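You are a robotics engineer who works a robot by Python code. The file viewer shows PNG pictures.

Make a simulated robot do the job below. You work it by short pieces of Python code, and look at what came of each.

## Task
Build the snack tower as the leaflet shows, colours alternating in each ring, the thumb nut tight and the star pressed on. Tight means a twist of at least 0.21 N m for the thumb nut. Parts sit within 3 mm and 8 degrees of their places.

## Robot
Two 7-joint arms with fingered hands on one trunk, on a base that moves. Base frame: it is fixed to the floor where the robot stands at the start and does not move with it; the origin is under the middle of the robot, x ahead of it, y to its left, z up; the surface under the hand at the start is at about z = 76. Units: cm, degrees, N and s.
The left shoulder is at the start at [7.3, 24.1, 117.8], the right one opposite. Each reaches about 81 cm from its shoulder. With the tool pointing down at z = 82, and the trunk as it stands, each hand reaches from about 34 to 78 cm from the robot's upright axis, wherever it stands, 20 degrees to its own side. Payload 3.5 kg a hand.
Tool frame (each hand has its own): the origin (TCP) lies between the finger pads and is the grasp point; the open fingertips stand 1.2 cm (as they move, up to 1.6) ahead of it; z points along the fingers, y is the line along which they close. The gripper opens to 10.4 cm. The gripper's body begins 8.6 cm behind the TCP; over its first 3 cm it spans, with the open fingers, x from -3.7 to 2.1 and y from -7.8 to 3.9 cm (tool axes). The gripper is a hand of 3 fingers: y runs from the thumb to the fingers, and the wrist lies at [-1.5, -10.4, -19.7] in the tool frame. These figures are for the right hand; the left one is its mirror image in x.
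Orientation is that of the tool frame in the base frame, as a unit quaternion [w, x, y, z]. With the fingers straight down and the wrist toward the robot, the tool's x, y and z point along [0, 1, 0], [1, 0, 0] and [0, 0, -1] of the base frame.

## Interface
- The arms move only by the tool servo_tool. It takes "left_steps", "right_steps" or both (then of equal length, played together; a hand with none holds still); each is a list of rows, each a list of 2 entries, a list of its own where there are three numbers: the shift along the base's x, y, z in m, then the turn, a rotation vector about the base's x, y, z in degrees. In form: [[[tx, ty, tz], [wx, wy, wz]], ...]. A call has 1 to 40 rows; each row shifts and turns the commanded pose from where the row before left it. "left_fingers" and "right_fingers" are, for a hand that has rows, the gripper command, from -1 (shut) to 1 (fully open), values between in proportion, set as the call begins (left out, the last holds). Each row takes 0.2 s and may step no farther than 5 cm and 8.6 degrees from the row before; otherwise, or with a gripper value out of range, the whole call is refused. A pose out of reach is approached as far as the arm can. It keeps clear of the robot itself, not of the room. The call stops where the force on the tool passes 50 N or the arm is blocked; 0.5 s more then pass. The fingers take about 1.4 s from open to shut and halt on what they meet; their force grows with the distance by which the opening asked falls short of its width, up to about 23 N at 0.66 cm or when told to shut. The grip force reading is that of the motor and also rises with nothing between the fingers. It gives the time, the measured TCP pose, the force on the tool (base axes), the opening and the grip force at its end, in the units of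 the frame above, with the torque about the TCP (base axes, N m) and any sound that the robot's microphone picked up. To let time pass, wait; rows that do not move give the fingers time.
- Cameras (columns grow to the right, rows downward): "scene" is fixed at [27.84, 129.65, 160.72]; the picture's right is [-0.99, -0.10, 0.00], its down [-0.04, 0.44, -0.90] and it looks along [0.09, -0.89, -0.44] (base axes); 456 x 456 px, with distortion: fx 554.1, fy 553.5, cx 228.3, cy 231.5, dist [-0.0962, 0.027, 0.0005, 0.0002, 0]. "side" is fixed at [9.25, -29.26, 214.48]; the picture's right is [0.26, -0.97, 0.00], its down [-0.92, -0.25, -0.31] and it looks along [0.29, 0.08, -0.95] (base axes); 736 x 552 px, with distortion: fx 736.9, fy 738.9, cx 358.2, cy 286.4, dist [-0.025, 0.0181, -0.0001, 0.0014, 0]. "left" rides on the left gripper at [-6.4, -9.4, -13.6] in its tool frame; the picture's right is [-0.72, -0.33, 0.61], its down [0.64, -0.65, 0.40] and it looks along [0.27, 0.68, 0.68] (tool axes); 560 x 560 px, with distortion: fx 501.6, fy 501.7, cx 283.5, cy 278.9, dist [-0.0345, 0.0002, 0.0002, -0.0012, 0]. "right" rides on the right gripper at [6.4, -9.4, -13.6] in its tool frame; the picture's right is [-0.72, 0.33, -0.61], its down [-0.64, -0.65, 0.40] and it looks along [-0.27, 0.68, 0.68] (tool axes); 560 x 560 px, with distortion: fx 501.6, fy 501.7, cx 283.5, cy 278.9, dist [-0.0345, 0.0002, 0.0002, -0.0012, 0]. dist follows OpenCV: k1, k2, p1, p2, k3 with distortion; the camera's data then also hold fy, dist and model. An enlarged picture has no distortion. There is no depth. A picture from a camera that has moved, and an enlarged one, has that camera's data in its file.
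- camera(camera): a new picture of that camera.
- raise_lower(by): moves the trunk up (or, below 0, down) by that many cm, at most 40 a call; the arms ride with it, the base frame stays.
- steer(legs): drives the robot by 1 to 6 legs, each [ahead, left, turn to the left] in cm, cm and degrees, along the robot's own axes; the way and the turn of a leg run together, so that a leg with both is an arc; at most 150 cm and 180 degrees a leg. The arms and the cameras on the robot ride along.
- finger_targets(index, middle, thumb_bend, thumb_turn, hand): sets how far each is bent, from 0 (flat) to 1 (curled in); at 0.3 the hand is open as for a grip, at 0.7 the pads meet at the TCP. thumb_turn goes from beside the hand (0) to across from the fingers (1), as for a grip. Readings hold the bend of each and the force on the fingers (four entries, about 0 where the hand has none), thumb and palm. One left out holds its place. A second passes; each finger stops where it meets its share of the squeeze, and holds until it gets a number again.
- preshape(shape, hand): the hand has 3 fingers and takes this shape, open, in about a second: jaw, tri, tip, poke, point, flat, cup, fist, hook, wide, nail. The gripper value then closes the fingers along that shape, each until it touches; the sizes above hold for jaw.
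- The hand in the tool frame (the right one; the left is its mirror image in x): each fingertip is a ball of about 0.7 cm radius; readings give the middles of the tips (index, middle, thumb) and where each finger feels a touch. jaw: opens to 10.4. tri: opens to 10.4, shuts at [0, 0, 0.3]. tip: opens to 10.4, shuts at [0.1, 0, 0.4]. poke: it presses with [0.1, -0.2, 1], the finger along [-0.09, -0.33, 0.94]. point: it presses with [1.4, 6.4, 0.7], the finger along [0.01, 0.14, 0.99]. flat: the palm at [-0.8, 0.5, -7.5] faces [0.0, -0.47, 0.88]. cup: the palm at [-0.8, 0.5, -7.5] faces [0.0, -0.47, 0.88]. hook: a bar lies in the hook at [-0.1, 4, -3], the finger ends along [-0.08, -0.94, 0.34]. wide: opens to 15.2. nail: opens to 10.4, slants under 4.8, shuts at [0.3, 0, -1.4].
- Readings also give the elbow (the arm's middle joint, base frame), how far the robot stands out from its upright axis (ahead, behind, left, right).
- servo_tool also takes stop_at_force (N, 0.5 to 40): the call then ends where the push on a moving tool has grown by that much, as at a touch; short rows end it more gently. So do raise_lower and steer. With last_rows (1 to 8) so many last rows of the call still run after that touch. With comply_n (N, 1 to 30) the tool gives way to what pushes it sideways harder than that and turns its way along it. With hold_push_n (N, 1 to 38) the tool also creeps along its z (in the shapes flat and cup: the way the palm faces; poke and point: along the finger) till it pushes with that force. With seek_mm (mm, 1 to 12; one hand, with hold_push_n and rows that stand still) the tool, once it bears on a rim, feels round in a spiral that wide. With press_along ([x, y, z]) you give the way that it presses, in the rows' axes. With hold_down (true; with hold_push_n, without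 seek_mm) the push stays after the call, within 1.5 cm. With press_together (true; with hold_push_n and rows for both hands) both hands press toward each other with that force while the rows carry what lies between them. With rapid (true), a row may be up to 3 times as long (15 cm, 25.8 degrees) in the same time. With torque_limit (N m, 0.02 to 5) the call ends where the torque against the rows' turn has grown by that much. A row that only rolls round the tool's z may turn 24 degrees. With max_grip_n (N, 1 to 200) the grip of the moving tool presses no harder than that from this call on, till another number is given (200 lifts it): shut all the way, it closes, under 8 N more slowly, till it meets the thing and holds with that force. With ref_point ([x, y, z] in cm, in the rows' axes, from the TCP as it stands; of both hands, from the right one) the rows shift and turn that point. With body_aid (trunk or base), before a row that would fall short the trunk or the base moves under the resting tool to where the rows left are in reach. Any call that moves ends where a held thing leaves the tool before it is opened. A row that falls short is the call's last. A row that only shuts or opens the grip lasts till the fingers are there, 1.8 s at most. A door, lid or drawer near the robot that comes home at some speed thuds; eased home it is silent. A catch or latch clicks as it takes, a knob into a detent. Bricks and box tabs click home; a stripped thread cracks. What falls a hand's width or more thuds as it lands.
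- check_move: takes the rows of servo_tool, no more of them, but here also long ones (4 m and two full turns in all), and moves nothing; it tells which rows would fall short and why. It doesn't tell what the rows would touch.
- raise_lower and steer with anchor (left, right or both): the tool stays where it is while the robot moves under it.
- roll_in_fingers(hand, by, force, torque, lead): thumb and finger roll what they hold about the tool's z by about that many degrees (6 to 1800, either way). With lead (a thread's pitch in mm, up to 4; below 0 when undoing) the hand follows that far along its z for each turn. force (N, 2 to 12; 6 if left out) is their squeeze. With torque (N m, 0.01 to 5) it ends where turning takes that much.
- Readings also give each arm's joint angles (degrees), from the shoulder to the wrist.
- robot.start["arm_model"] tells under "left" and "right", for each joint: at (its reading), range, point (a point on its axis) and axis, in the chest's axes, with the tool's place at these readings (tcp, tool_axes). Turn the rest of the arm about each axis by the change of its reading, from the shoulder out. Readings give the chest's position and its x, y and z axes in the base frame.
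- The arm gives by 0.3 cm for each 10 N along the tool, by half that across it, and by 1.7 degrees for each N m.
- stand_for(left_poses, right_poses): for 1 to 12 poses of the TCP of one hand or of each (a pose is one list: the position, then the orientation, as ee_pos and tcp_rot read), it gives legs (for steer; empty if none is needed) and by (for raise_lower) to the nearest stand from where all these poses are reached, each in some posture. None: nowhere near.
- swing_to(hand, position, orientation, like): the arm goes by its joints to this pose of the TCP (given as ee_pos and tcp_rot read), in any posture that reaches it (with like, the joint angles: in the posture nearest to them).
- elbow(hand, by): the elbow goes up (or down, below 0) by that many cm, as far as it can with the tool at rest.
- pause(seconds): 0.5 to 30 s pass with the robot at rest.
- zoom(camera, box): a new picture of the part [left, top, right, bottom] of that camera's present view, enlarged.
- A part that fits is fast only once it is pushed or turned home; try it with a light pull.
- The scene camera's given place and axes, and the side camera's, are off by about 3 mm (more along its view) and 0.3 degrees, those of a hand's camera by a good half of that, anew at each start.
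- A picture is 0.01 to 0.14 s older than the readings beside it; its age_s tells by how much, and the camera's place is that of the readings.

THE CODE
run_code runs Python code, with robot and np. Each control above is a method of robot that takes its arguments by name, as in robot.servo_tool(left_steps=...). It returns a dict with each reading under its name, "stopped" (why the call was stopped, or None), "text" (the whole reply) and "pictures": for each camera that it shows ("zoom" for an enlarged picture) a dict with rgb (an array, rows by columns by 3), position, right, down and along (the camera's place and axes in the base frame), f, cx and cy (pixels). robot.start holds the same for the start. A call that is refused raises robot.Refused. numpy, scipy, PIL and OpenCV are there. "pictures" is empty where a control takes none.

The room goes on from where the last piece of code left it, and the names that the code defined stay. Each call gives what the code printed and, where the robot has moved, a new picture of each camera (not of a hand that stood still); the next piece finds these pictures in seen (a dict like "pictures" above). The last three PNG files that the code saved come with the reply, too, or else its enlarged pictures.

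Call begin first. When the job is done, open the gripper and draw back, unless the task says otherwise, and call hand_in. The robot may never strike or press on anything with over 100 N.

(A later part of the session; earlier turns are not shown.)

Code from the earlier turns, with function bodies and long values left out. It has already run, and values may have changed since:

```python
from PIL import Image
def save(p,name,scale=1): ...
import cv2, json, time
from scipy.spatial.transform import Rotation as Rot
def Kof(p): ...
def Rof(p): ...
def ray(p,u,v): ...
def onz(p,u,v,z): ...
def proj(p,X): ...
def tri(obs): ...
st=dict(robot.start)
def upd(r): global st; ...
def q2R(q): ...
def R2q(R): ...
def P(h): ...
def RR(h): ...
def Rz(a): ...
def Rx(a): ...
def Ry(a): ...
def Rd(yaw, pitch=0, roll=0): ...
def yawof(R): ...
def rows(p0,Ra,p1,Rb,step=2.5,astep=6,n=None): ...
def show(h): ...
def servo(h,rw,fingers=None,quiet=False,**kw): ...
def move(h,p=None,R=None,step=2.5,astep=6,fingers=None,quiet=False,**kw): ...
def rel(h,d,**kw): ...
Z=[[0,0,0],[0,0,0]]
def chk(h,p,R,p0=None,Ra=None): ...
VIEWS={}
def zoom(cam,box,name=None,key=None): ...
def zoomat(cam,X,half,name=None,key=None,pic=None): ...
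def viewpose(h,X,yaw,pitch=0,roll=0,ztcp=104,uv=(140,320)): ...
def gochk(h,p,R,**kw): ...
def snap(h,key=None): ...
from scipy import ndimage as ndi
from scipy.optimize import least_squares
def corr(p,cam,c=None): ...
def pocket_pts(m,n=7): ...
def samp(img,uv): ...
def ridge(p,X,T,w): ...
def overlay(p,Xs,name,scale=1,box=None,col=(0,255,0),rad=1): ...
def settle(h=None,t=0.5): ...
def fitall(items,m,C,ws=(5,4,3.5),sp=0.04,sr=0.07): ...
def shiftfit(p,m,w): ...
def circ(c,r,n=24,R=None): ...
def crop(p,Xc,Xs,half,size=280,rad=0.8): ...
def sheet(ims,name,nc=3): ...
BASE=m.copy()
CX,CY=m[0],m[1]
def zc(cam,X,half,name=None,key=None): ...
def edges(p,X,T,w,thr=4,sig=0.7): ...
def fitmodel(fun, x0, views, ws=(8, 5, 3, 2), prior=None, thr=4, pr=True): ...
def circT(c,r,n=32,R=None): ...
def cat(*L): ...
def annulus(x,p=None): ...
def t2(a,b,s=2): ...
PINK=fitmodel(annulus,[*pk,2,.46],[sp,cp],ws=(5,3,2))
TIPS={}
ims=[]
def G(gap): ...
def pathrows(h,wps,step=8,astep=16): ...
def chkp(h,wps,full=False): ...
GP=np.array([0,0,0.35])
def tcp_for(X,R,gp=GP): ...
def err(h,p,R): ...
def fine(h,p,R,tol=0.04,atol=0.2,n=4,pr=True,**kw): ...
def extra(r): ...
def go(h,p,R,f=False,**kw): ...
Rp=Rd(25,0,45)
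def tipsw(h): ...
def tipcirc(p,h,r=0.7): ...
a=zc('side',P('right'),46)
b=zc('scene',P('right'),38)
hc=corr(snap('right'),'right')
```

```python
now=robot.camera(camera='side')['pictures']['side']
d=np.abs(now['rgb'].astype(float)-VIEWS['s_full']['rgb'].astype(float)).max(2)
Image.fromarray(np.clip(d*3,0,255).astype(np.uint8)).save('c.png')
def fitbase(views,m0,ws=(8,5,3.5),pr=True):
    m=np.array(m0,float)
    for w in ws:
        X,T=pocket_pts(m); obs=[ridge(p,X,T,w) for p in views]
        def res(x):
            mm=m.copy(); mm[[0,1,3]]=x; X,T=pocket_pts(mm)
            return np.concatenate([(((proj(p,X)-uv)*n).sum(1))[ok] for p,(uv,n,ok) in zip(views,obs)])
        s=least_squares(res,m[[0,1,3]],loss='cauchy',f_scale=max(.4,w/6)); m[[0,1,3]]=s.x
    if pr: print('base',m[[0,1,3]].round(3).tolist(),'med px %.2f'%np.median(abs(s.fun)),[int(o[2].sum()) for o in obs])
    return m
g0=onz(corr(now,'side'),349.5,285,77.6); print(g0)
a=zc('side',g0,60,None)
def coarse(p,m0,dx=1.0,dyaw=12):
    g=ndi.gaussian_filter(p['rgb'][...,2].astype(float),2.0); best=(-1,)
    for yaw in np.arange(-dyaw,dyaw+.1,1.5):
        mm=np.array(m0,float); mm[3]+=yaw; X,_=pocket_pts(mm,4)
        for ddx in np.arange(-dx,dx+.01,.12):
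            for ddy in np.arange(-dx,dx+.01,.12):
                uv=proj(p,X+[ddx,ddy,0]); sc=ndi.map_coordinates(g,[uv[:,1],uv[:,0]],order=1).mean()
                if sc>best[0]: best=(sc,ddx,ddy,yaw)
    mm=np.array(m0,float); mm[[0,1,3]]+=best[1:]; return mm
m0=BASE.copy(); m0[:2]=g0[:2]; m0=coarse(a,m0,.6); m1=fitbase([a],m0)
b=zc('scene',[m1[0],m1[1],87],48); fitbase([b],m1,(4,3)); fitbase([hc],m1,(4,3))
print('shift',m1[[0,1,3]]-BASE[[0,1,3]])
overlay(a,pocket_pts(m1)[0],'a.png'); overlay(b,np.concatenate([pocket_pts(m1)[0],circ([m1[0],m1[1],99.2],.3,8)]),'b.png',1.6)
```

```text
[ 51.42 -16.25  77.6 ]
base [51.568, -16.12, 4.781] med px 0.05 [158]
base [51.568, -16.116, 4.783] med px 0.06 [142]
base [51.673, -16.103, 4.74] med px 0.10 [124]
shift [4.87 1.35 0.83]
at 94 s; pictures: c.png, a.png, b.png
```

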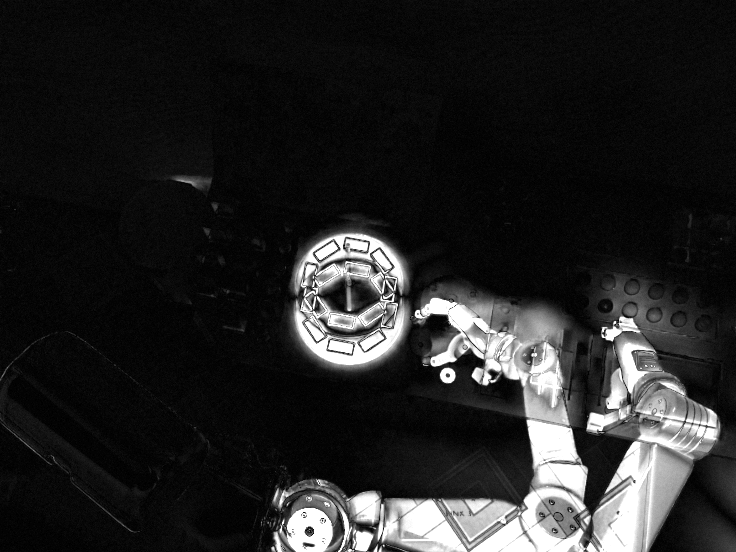

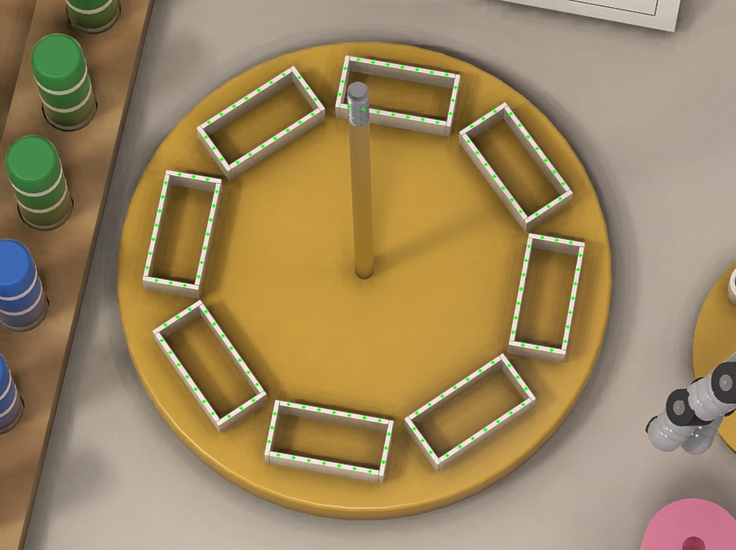

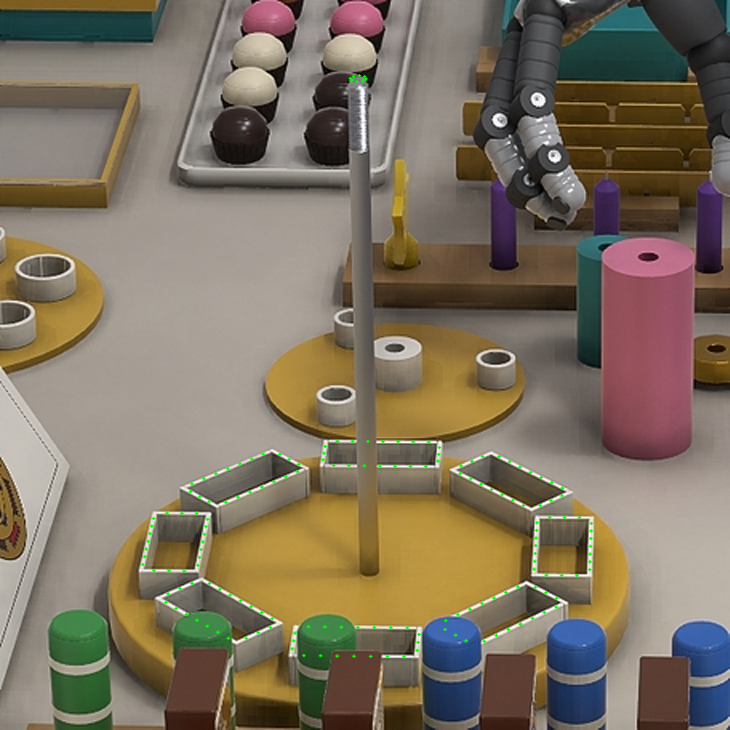

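```python
BASE0=BASE.copy(); BASE=m1.copy(); CX,CY=BASE[:2]
settle(); p0=P('right')
for d in [[0,0,0],[0,0,0],[.05,0,0],[.05,0,0],[.05,0,0],[-.05,0,0],[-.05,0,0],[0,.05,0],[0,.05,0],[0,-.1,0],[0,0,-.1],[0,0,-.5],[0,0,-.5]]:
    upd(robot.servo_tool(right_steps=[[(np.array(d)/100).tolist(),[0,0,0]],Z])); a=P('right')-p0; settle()
    print(d,a.round(2),(P('right')-p0).round(2),err('right',p0,Rp)[1].round(2),st['right_force'])
```

```text
[0, 0, 0] [0. 0. 0.] [-0.01  0.    0.  ] [0.03 0.07 0.1 ] [0.4, 0.4, 0.9]
[0, 0, 0] [0. 0. 0.] [-0.01  0.    0.  ] [0.03 0.07 0.1 ] [0.6, 0.6, -0.4]
[0.05, 0, 0] [ 0.22  0.1  -0.06] [ 0.23  0.1  -0.06] [0.03 0.07 0.1 ] [0.1, 0.5, -0.3]
[0.05, 0, 0] [0.13 0.15 0.01] [0.12 0.15 0.  ] [0.03 0.07 0.1 ] [0.3, -0.5, 0.1]
[0.05, 0, 0] [0.13 0.15 0.  ] [0.13 0.15 0.  ] [0.03 0.07 0.1 ] [-0.3, -0.1, -0.1]
[-0.05, 0, 0] [0.13 0.15 0.  ] [0.13 0.15 0.  ] [0.03 0.07 0.1 ] [0.1, 0.3, 0.1]
[-0.05, 0, 0] [0.13 0.15 0.  ] [0.13 0.15 0.  ] [0.03 0.07 0.1 ] [-0.4, -0.1, -0.1]
[0, 0.05, 0] [ 0.09  0.21 -0.04] [ 0.09  0.2  -0.04] [0.03 0.07 0.1 ] [-0.6, 0.7, -0.3]
[0, 0.05, 0] [ 0.09  0.2  -0.04] [ 0.09  0.2  -0.04] [0.03 0.07 0.1 ] [0.0, 0.2, 0.0]
[0, -0.1, 0] [ 0.07 -0.05 -0.06] [ 0.07 -0.05 -0.07] [0.03 0.07 0.1 ] [-0.1, 0.1, 0.5]
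[0, 0, -0.1] [ 0.08 -0.02 -0.27] [ 0.07 -0.02 -0.27] [0.03 0.07 0.1 ] [0.6, 0.0, 0.3]
[0, 0, -0.5] [-0.01  0.04 -0.62] [-0.01  0.04 -0.61] [0.03 0.07 0.1 ] [0.4, -0.8, -1.4]
[0, 0, -0.5] [ 0.05 -0.08 -1.1 ] [ 0.05 -0.08 -1.08] [0.03 0.07 0.1 ] [1.3, -0.1, -0.5]
at 107 s; pictures: scene, right, side
```

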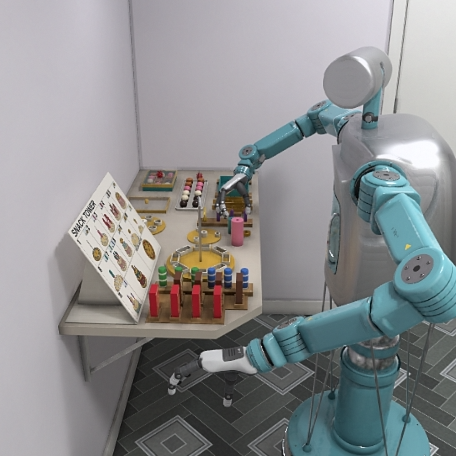

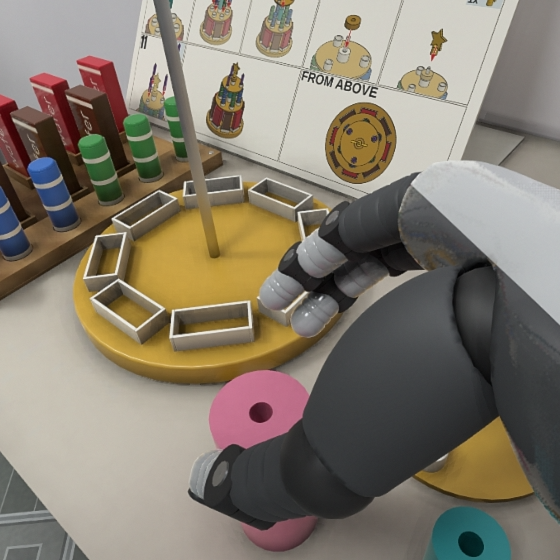

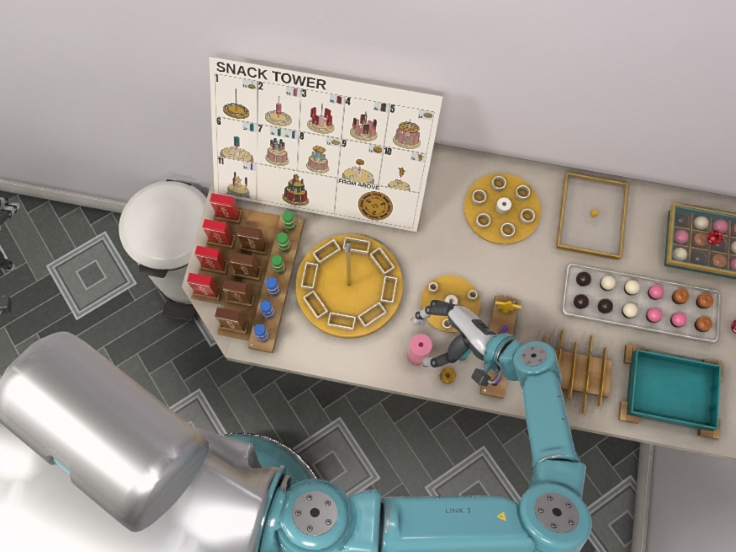

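```python
EST={}
def sync(h): EST[h]=[P(h),RR(h),0.05**2]
def kal(h):
    p,R,v=EST[h]; d=P(h)-p; w=Rot.from_matrix(RR(h)@R.T).as_rotvec()
    if np.linalg.norm(d)>0.35 or np.linalg.norm(w)>0.015:
        print('  resync',h,d.round(2),np.degrees(w).round(2)); sync(h); return
    k=v/(v+0.05**2); EST[h]=[p+k*d,Rot.from_rotvec(k*w).as_matrix()@R,(1-k)*v]
def E(h): return EST[h][0].copy()
def ER(h): return EST[h][1].copy()
def play(h,rw,fingers=None,wait=0.5,**kw):
    a={h+'_steps':rw}
    if fingers is not None: a[h+'_fingers']=float(fingers)
    r=upd(robot.servo_tool(**a,**kw)); extra(r); stp=r['stopped']
    if stp: print('  STOP:',stp,'F',r[h+'_force'])
    p,R,v=EST[h]; L=0
    for d,w in rw: p=p+100*np.array(d); R=Rot.from_rotvec(w,degrees=True).as_matrix()@R; L+=100*np.linalg.norm(d)+0.3*np.linalg.norm(w)
    EST[h]=[p,R,v+min(0.04,0.004*L)**2+(0.004**2)]
    if wait: settle(None,wait)
    if stp or any(k in kw for k in('hold_push_n','comply_n','ref_point')): sync(h)
    elif wait and L>0.15: kal(h)
    st['stopped']=stp
    return r
def mv(h,p=None,R=None,step=2.5,astep=6,check=True,fingers=None,pr=False,**kw):
    p=E(h) if p is None else np.array(p,float); R=ER(h) if R is None else R
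    if check and (np.linalg.norm(p-E(h))>1.5 or np.linalg.norm(Rot.from_matrix(R@ER(h).T).as_rotvec())>0.05):
        ok,t=chkp(h,[(p,R)])
        if not ok: raise RuntimeError('NOT MOVED '+t)
    rw=rows(E(h),ER(h),p,R,step,astep)
    while rw:
        r=play(h,rw[:40],fingers,**kw); rw=rw[40:]
        if r['stopped']:
            if 'stop_at_force' not in kw and 'torque_limit' not in kw: raise RuntimeError('stopped '+str(r['stopped']))
            break
    if pr: show(h)
    return r
def dm(h,d,**kw): return mv(h,E(h)+np.array(d,float),None,**kw)
def grip(h,g,n=None,rowsn=5,**kw):
    if n is not None: kw['max_grip_n']=n
    r=play(h,[Z]*rowsn,fingers=g,**kw)
    print('gap',st[h+'_finger_gap'],'grip',st[h+'_gripper_force'],'ff',st[h+'_finger forces'],'tips',st[h+'_fingertips'],'F',st[h+'_force'])
    return r
def hcam(h): return corr(snap(h),h)
sync('right'); sync('left')
hc=hcam('right'); x=fitmodel(lambda x,p:annulus([*x,2.0,.45]),PINK[:3],[hc],ws=(4,2,2))
mv('right',tcp_for([PINK[0],PINK[1],85],Rp),Rp,step=1)
mv('right',tcp_for([PINK[0],PINK[1],82.3],Rp),Rp,step=1,stop_at_force=4,pr=True)
hc=hcam('right'); x=fitmodel(lambda x,p:annulus([*x,2.0,.45]),PINK[:3],[hc],ws=(4,2,2)); print('pink in tool',(x-P('right'))@RR('right'))
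a=zc('side',P('right'),46,'a.png'); b=zc('scene',P('right'),38,'b.png')
```

```text
[41.745, -32.244, 84.822] med px 0.18 [36]
right t 110.8 pos [ 41.98 -32.57  82.47] yaw 24.9 z [-0.297, 0.639, -0.71] F [0.2, -0.8, 0.6] T [0.02, 0.01, -0.01] gap 5.97 grip 0.0 stopped None
[41.745, -32.21, 84.693] med px 0.02 [48]
pink in tool [ 1.87 -0.06 -1.28]
at 111 s; pictures: scene, right, side, a.png, b.png
```

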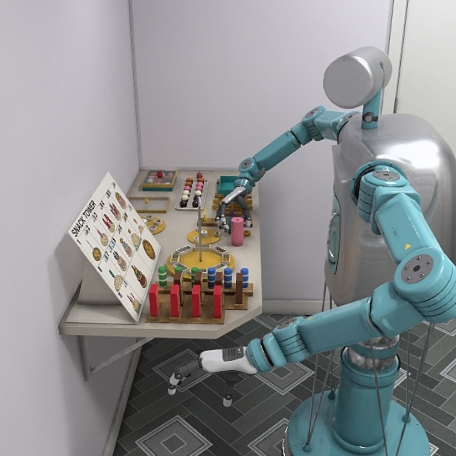

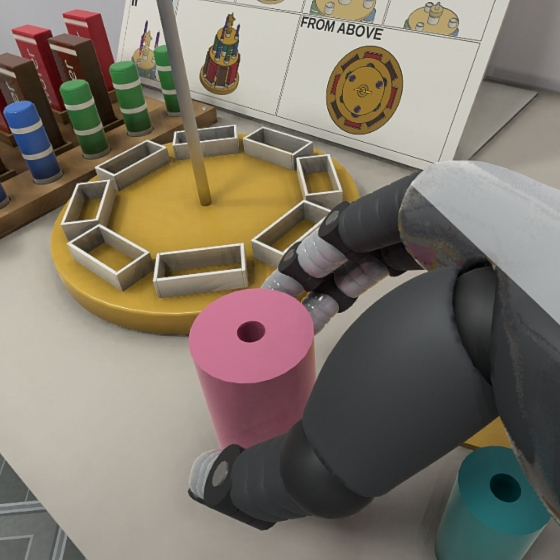

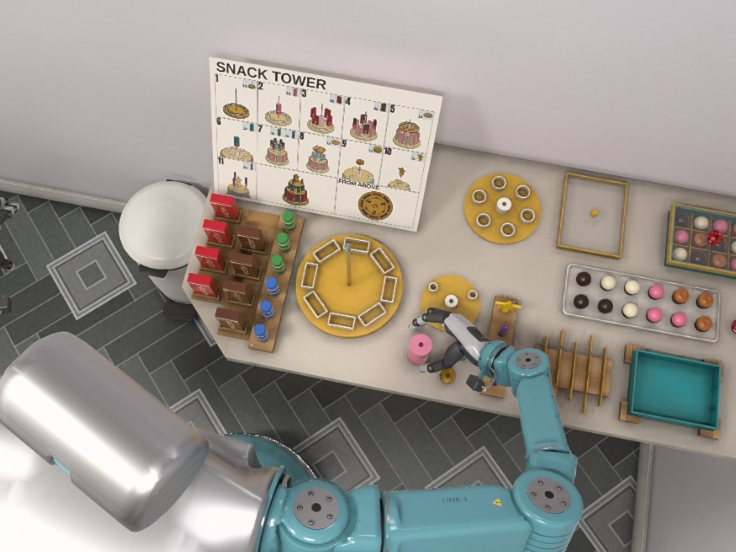

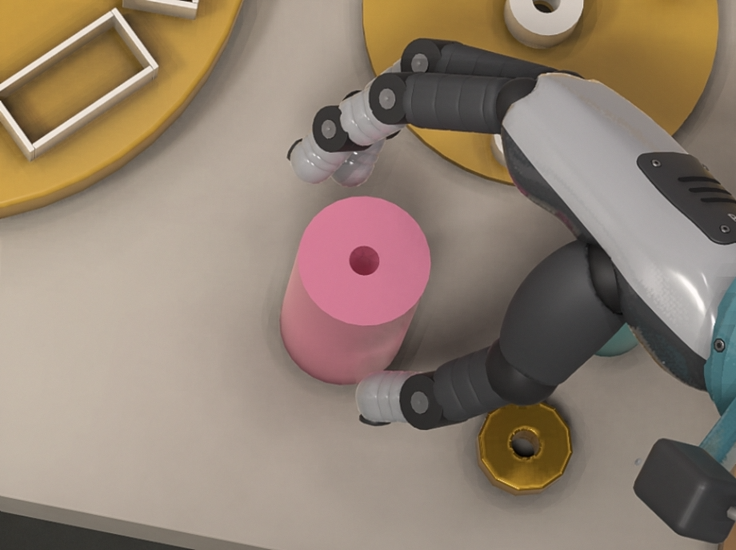

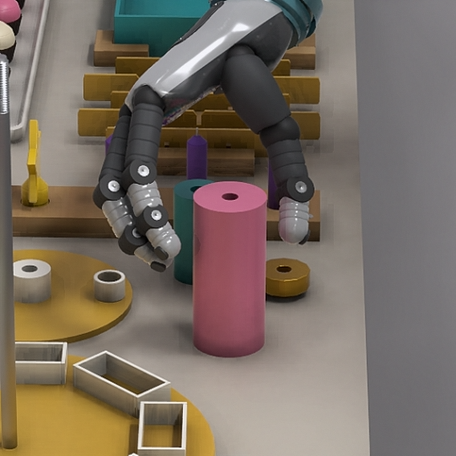

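```python
dm('right',[-0.1,0.11,0])
grip('right',-1,7,8)
def axisR(a,b): return Rot.from_rotvec([a,b,0],degrees=True).as_matrix()
def cylmodel(top,ab,r,L,p,rh=None,t0=0.3,t1=None,n=14,bottom=False,topc=True):
    R=axisR(*ab); ax=R[:,2]; top=np.array(top); t1=L-0.3 if t1 is None else t1
    parts=[]
    if topc: parts.append(circT(top,r,32,R))
    if rh: parts.append(circT(top,rh,16,R))
    v=np.array(p['position'])-top; v-=ax*(v@ax); D=np.linalg.norm(v); v/=D; s=np.cross(ax,v); c=r/D
    for sg in(-1,1):
        o=r*(c*v+sg*np.sqrt(1-c*c)*s); ts=np.linspace(t0,t1,n)
        parts.append((top+o-ts[:,None]*ax,np.tile(ax,(n,1))))
    if bottom:
        a=np.linspace(-1.2,1.2,12); parts.append((top-L*ax+r*(np.cos(a)[:,None]*v+np.sin(a)[:,None]*s),-np.sin(a)[:,None]*v+np.cos(a)[:,None]*s))
    return cat(*parts)
def meascyl(x0,r,L,rh,h=None,ws=(8,5,3,2),names=('a.png','b.png','c.png'),half=(46,38),**kw):
    mid=np.array(x0[:3])-[0,0,L/2]
    vs=[zc('side',mid,half[0]),zc('scene',mid,half[1])]
    f=lambda x,p:cylmodel(x[:3],x[3:5],r,L,p,rh,bottom=True,**kw)
    x=fitmodel(f,x0,vs,ws=ws)
    bot=x[:3]-L*axisR(*x[3:5])[:,2]; print('top',x[:3],'bottom',bot,'tilt',x[3:5])
    if names:
        overlay(vs[0],f(x,vs[0])[0],names[0],rad=.8); overlay(vs[1],f(x,vs[1])[0],names[1],1.5,rad=.8)
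    return x,bot
xp,bot=meascyl([*PINK[:3],0,0],2.0,8.7,.45)
```

```text
gap 3.28 grip 7.0 ff [3.5, 3.7, 0.1, 0.0, 7.2, 0.1] tips [[0.78, 2.11, 0.44], [-0.82, 2.36, 0.41], [0.03, -2.6, 0.29]] F [-0.2, 0.7, 0.6]
[41.62, -32.381, 84.693, -0.414, -0.07] med px 0.19 [84, 86]
top [ 41.62 -32.38  84.69] bottom [ 41.63 -32.44  75.99] tilt [-0.41 -0.07]
at 115 s; pictures: scene, right, side, a.png, b.png
```

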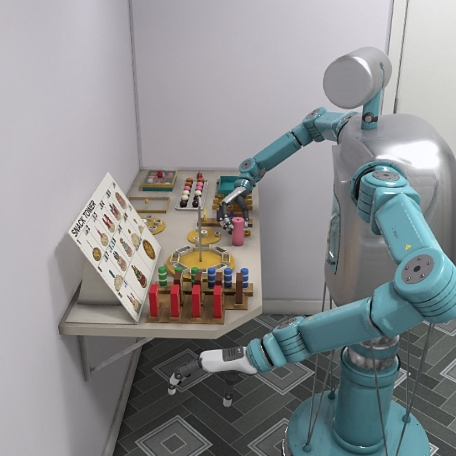

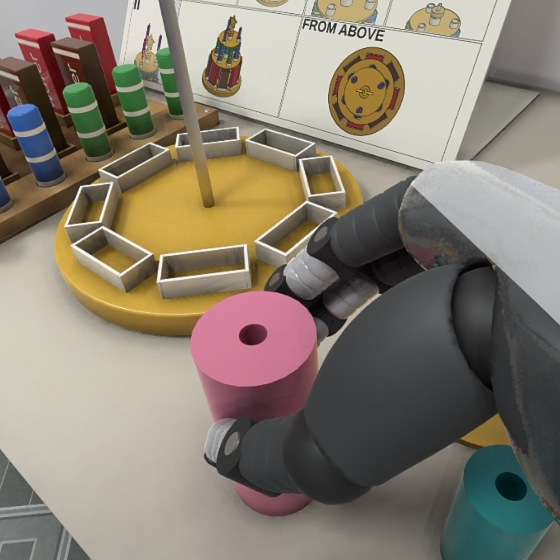

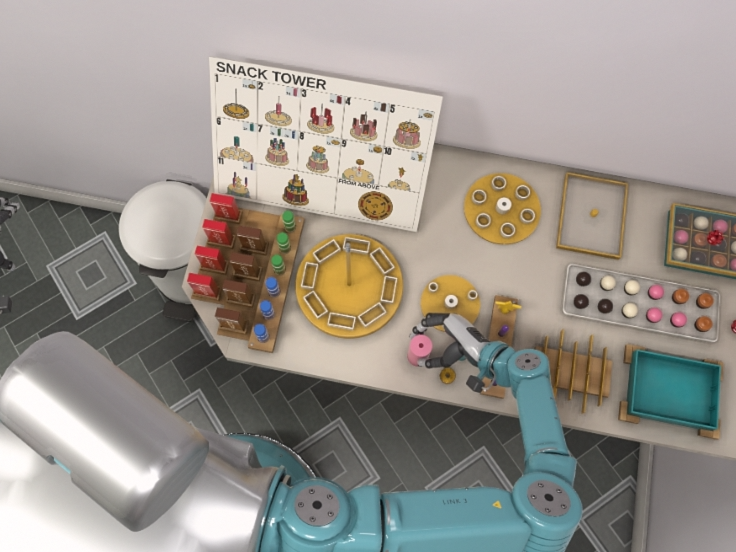

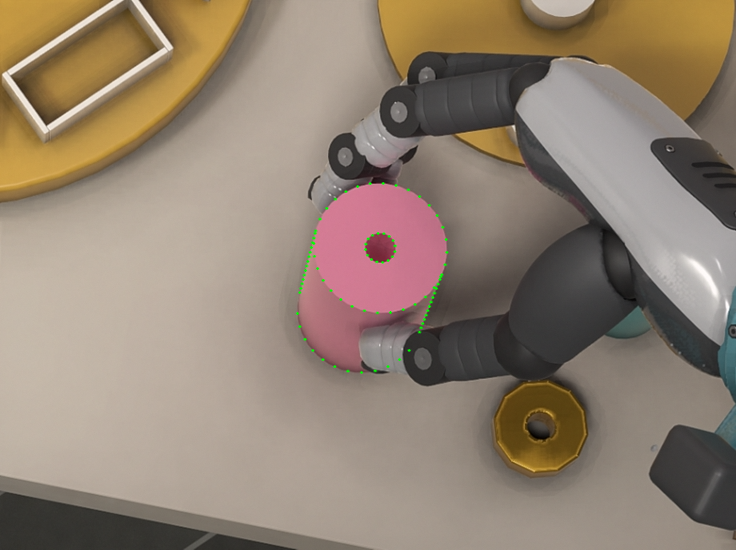

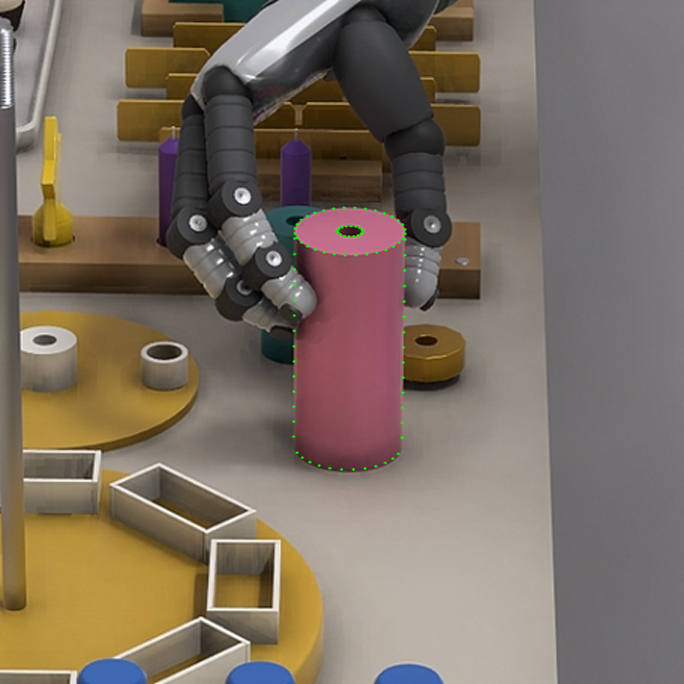

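```python
off=xp[:3]-E('right')
dm('right',[0,0,3],step=1)
mv('right',[E('right')[0],E('right')[1],101.2+8.7-off[2]])
mv('right',np.array([CX,CY,101.2+8.7])-off,step=1.5,pr=True)
def rebase(cams=('side',),ws=(6,4,3)):
    global BASE,CX,CY
    vs=[zc(c,[CX,CY,78.5],60 if c=='side' else 42) for c in cams]
    b=fitbase(vs,BASE,ws); d=b[[0,1,3]]-BASE[[0,1,3]]
    if abs(d[:2]).max()>0.03 or abs(d[2])>0.2: print('BASE MOVED',d)
    BASE=b; CX,CY=b[:2]; return vs
rebase(('side','scene'))
xp,bot=meascyl([*(E('right')+off),0,0],2.0,8.7,.45,ws=(12,8,5,3,2))
print('bottom-rod',bot-[CX,CY,99.2], st['right_joint angles'])
```

```text
right t 123.0 pos [ 51.75 -16.19 107.62] yaw 24.9 z [-0.297, 0.647, -0.703] F [0.1, -0.3, -0.5] T [0.03, -0.01, 0.01] gap 3.28 grip 6.8 stopped None
base [51.566, -16.118, 4.793] med px 0.05 [147, 142]
[51.56, -16.153, 109.981, -0.539, -0.531] med px 0.41 [75, 82]
top [ 51.56 -16.15 109.98] bottom [ 51.64 -16.24 101.28] tilt [-0.54 -0.53]
bottom-rod [ 0.07 -0.12  2.08] [93.2, 59.8, -77.1, 97.5, 121.3, -51.6, 18.7]
at 123 s; pictures: scene, right, side, a.png, b.png
```

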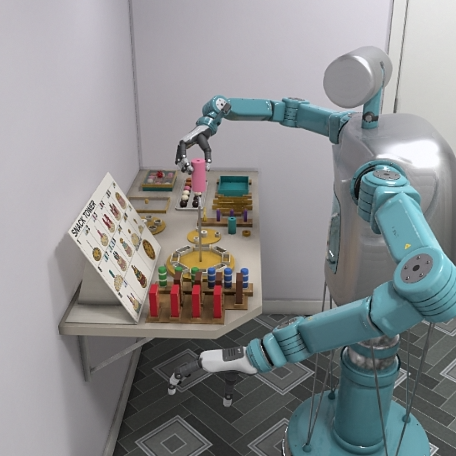

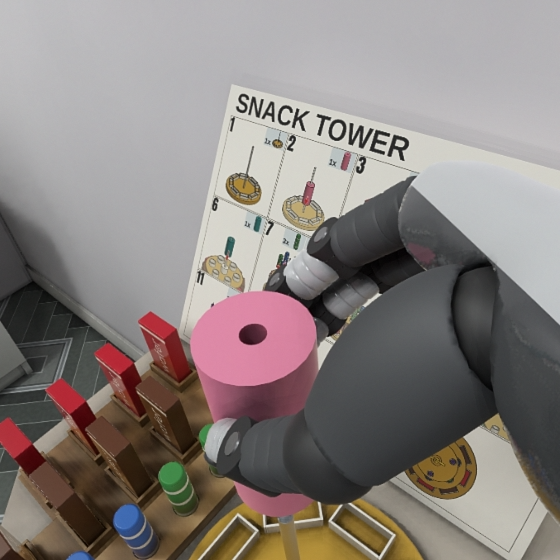

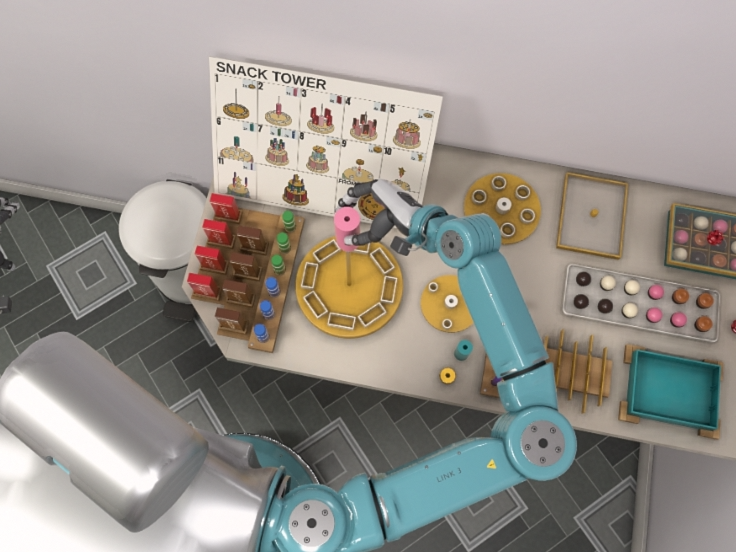

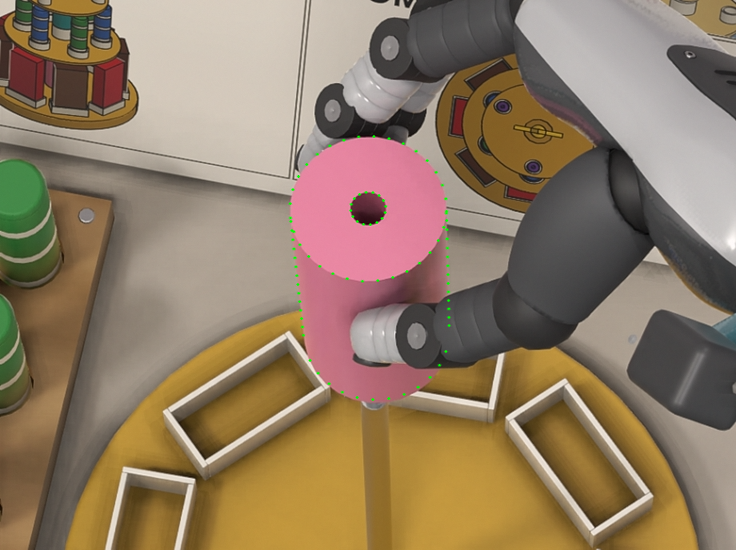

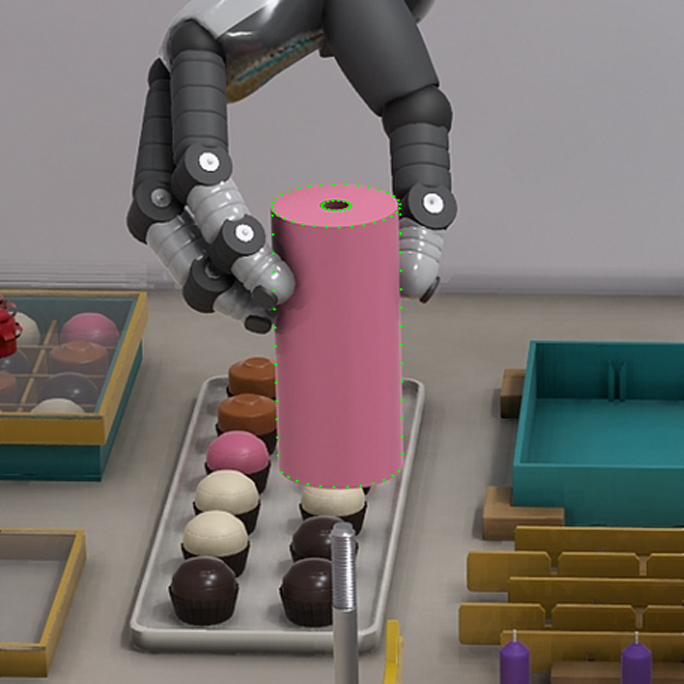

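```python
def align(h,ref,ab,target,yaw=0,**kw):
    # turn about ref so that tilt ab goes, and bring ref to target
    Rc=Rz(yaw)@axisR(*ab).T
    return mv(h,np.array(target)+Rc@(E(h)-np.array(ref)),Rc@ER(h),**kw)
align('right',bot,xp[3:5],[CX,CY,99.8],step=0.5)
xp,bot=meascyl([CX,CY,99.8+8.7,0,0],2.0,8.7,.45,ws=(6,4,3,2))
print('bottom-rod',bot-[CX,CY,99.2])
align('right',bot,xp[3:5],[CX,CY,99.5],step=0.5)
r=dm('right',[0,0,-1.5],step=0.15,stop_at_force=2.5,pr=True)
xp,bot=meascyl([*(xp[:3]*[0,0,1]+[CX,CY,-1.8]),0,0],2.0,8.7,.45,ws=(12,6,4,3,2))
```

```text
[51.67, -16.106, 108.524, 1.576, 2.212] med px 0.35 [81, 81]
top [ 51.67 -16.11 108.52] bottom [ 51.33 -15.87  99.83] tilt [1.58 2.21]
bottom-rod [-0.23  0.25  0.63]
right t 128.6 pos [ 51.81 -16.19 104.56] yaw 25.1 z [-0.277, 0.631, -0.725] F [0.6, 0.7, 0.1] T [-0.01, 0.02, 0.01] gap 3.22 grip 7.2 stopped None
[51.513, -16.117, 106.71, -0.405, -0.519] med px 0.39 [81, 81]
top [ 51.51 -16.12 106.71] bottom [ 51.59 -16.18  98.01] tilt [-0.4  -0.52]
at 129 s; pictures: scene, right, side, a.png, b.png
```

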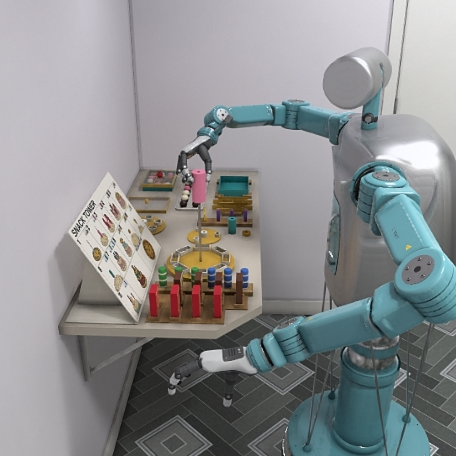

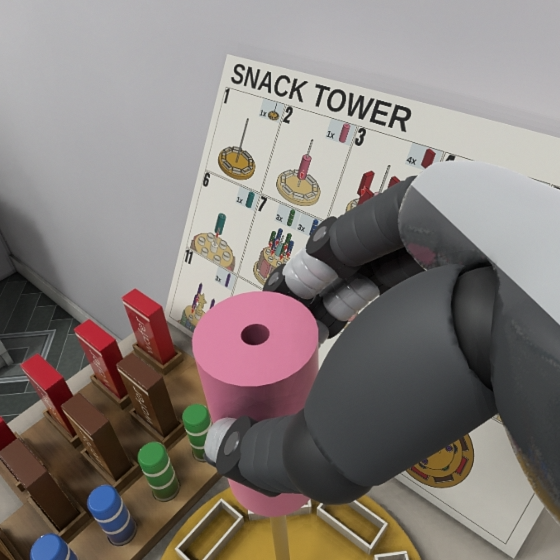

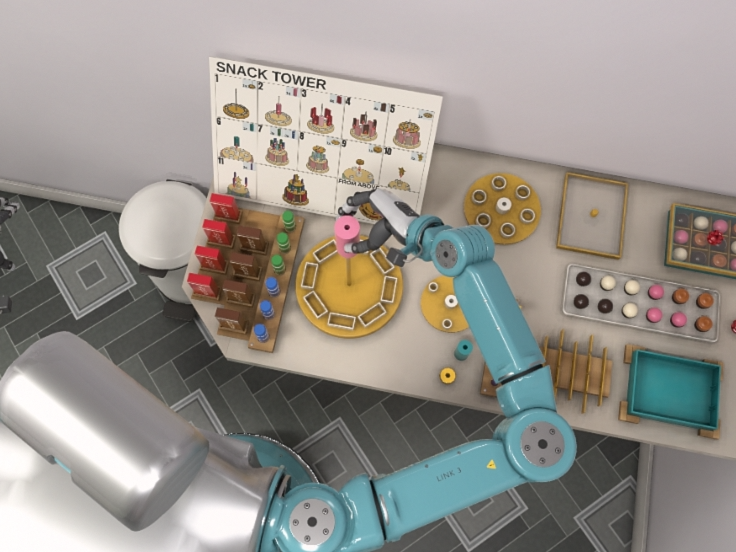

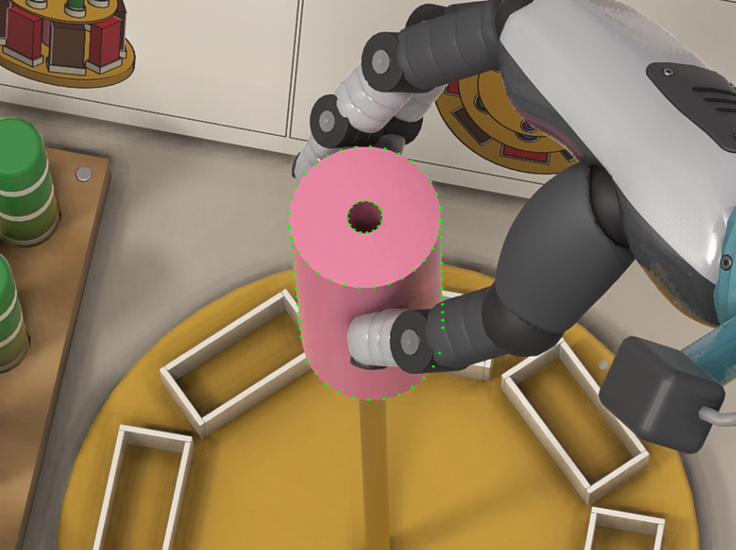

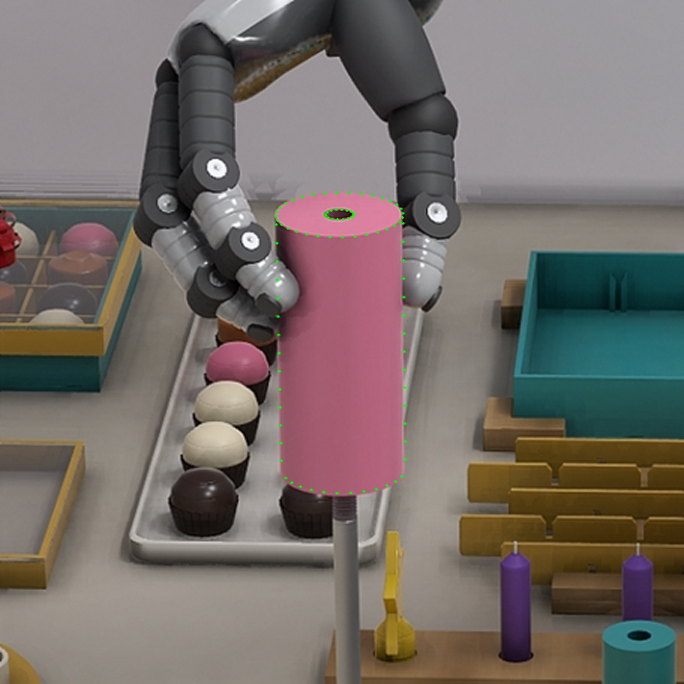

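```python
align('right',bot,xp[3:5]*0.6,[CX,CY,bot[2]-0.3],step=0.5)
zb=bot[2]-0.3; z0=E('right')[2]
for k in range(4):
    r=dm('right',[0,0,-4.7],step=0.4,stop_at_force=3,pr=True)
    if r['stopped']: break
zb=zb+E('right')[2]-z0; print('bottom est',zb)
xp,bot=meascyl([CX,CY,zb+8.7,0,0],2.0,8.7,None,ws=(12,6,4,3,2)); rebase()
```

```text
> stopped in row 5 (right hand): the force on the tool changed by as much as was asked; the commanded pose now lies on the row's line, as far along as the tool got
  STOP: stopped in row 5 (right hand): the force on the tool changed by as much as was asked; the commanded pose now lies on the row's line, as far along as the tool got F [-0.3, 0.1, -0.2]
right t 131.8 pos [ 51.79 -16.1  102.84] yaw 24.9 z [-0.283, 0.632, -0.722] F [-0.1, -0.5, -0.2] T [0.0, 0.01, 0.01] gap 3.03 grip 7.3 stopped stopped in row 5 (right hand): the force on the tool changed by as much as was asked; the commanded pose now lies on the row's line, as far along as the tool got
bottom est 96.39323411554356
[51.43, -16.135, 104.994, 0.131, -1.04] med px 0.38 [63, 68]
top [ 51.43 -16.14 104.99] bottom [ 51.59 -16.12  96.3 ] tilt [ 0.13 -1.04]
base [51.567, -16.118, 4.789] med px 0.05 [133]
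at 132 s; pictures: scene, right, side, a.png, b.png
```

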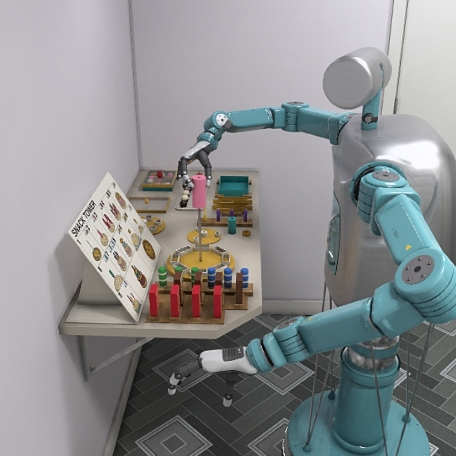

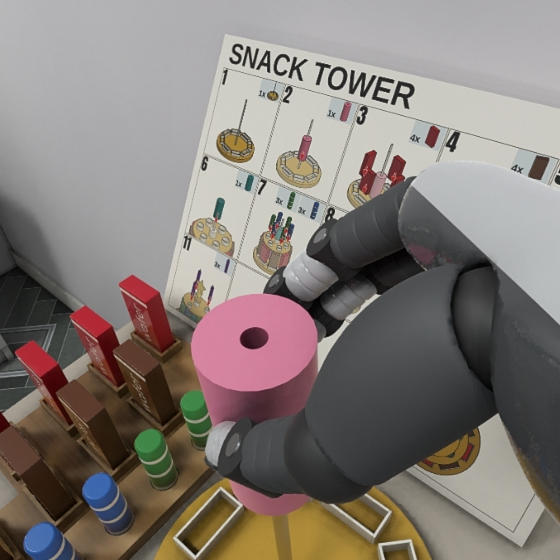

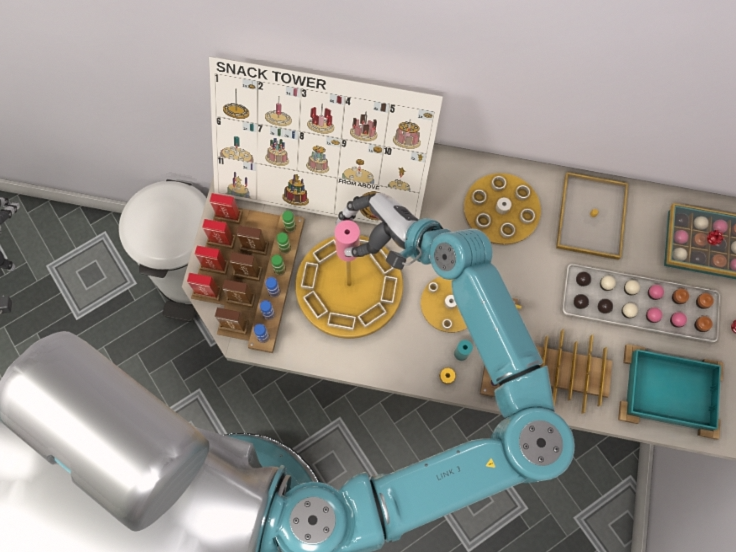

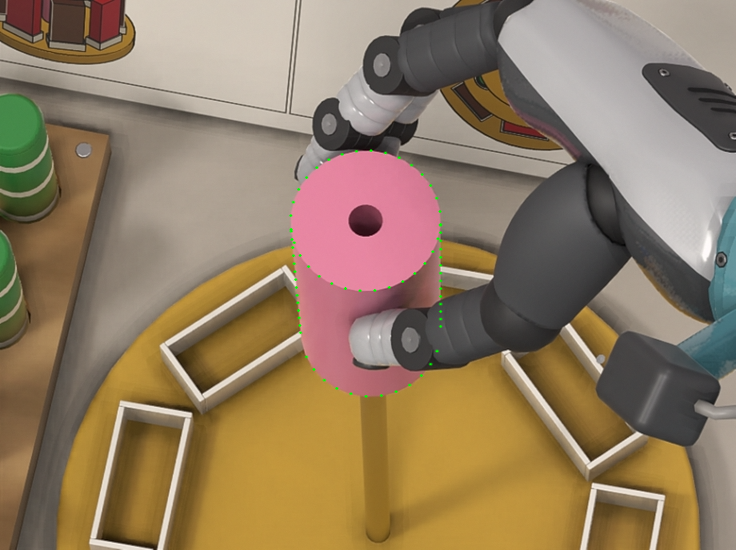

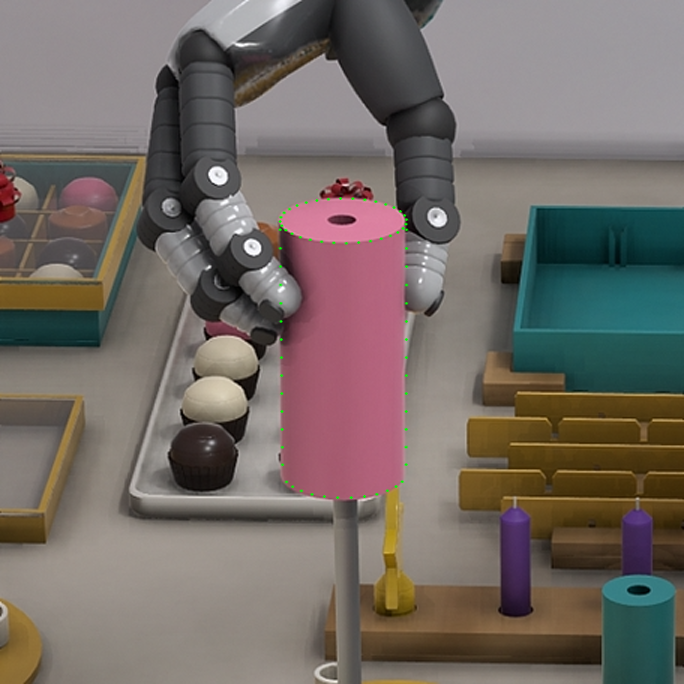

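```python
print(st['right_fingertips'],st['right_finger forces'])
dm('right',[0.09,0.01,0])
zb=bot[2]; z0=E('right')[2]
for k in range(4):
    r=dm('right',[0,0,-4.3],step=0.35,stop_at_force=4,pr=True)
    if r['stopped']: break
zb=zb+E('right')[2]-z0; print('bottom est',zb)
print(st['right_fingertips'],st['right_finger forces'])
xp,bot=meascyl([CX,CY,zb+8.7,0,0],2.0,8.7,None,ws=(12,6,4,3,2)); rebase()
```

```text
[[0.78, 2.0, 0.47], [-0.79, 2.21, 0.34], [-0.01, -2.64, 0.25]] [3.3, 3.4, 0.0, 0.0, 7.1, 0.1]
right t 136.2 pos [ 51.78 -16.05  98.46] yaw 24.9 z [-0.283, 0.632, -0.722] F [0.1, 0.2, 0.3] T [0.02, 0.04, 0.07] gap 2.99 grip 7.3 stopped None
right t 139.7 pos [ 51.8  -16.2   94.14] yaw 24.9 z [-0.283, 0.632, -0.722] F [0.0, -0.1, -0.7] T [0.01, -0.01, 0.02] gap 3.02 grip 7.2 stopped None
right t 143.2 pos [ 51.83 -16.12  89.88] yaw 24.9 z [-0.283, 0.632, -0.722] F [-1.3, -0.7, -0.6] T [-0.02, 0.01, 0.0] gap 3.02 grip 6.9 stopped None
right t 146.7 pos [ 51.87 -16.12  85.65] yaw 24.9 z [-0.283, 0.632, -0.722] F [0.4, 0.4, 0.3] T [-0.01, 0.01, 0.02] gap 3.08 grip 6.8 stopped None
bottom est 79.05568687756423
[[0.93, 2.09, 0.38], [-0.74, 2.18, 0.47], [0.03, -2.6, 0.26]] [3.7, 2.4, 0.0, 0.0, 6.9, 0.0]
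[51.632, -16.104, 87.934, 0.093, 0.107] med px 0.19 [65, 62]
top [ 51.63 -16.1   87.93] bottom [ 51.62 -16.09  79.23] tilt [0.09 0.11]
base [51.569, -16.117, 4.78] med px 0.05 [124]
at 147 s; pictures: scene, right, side, a.png, b.png
```

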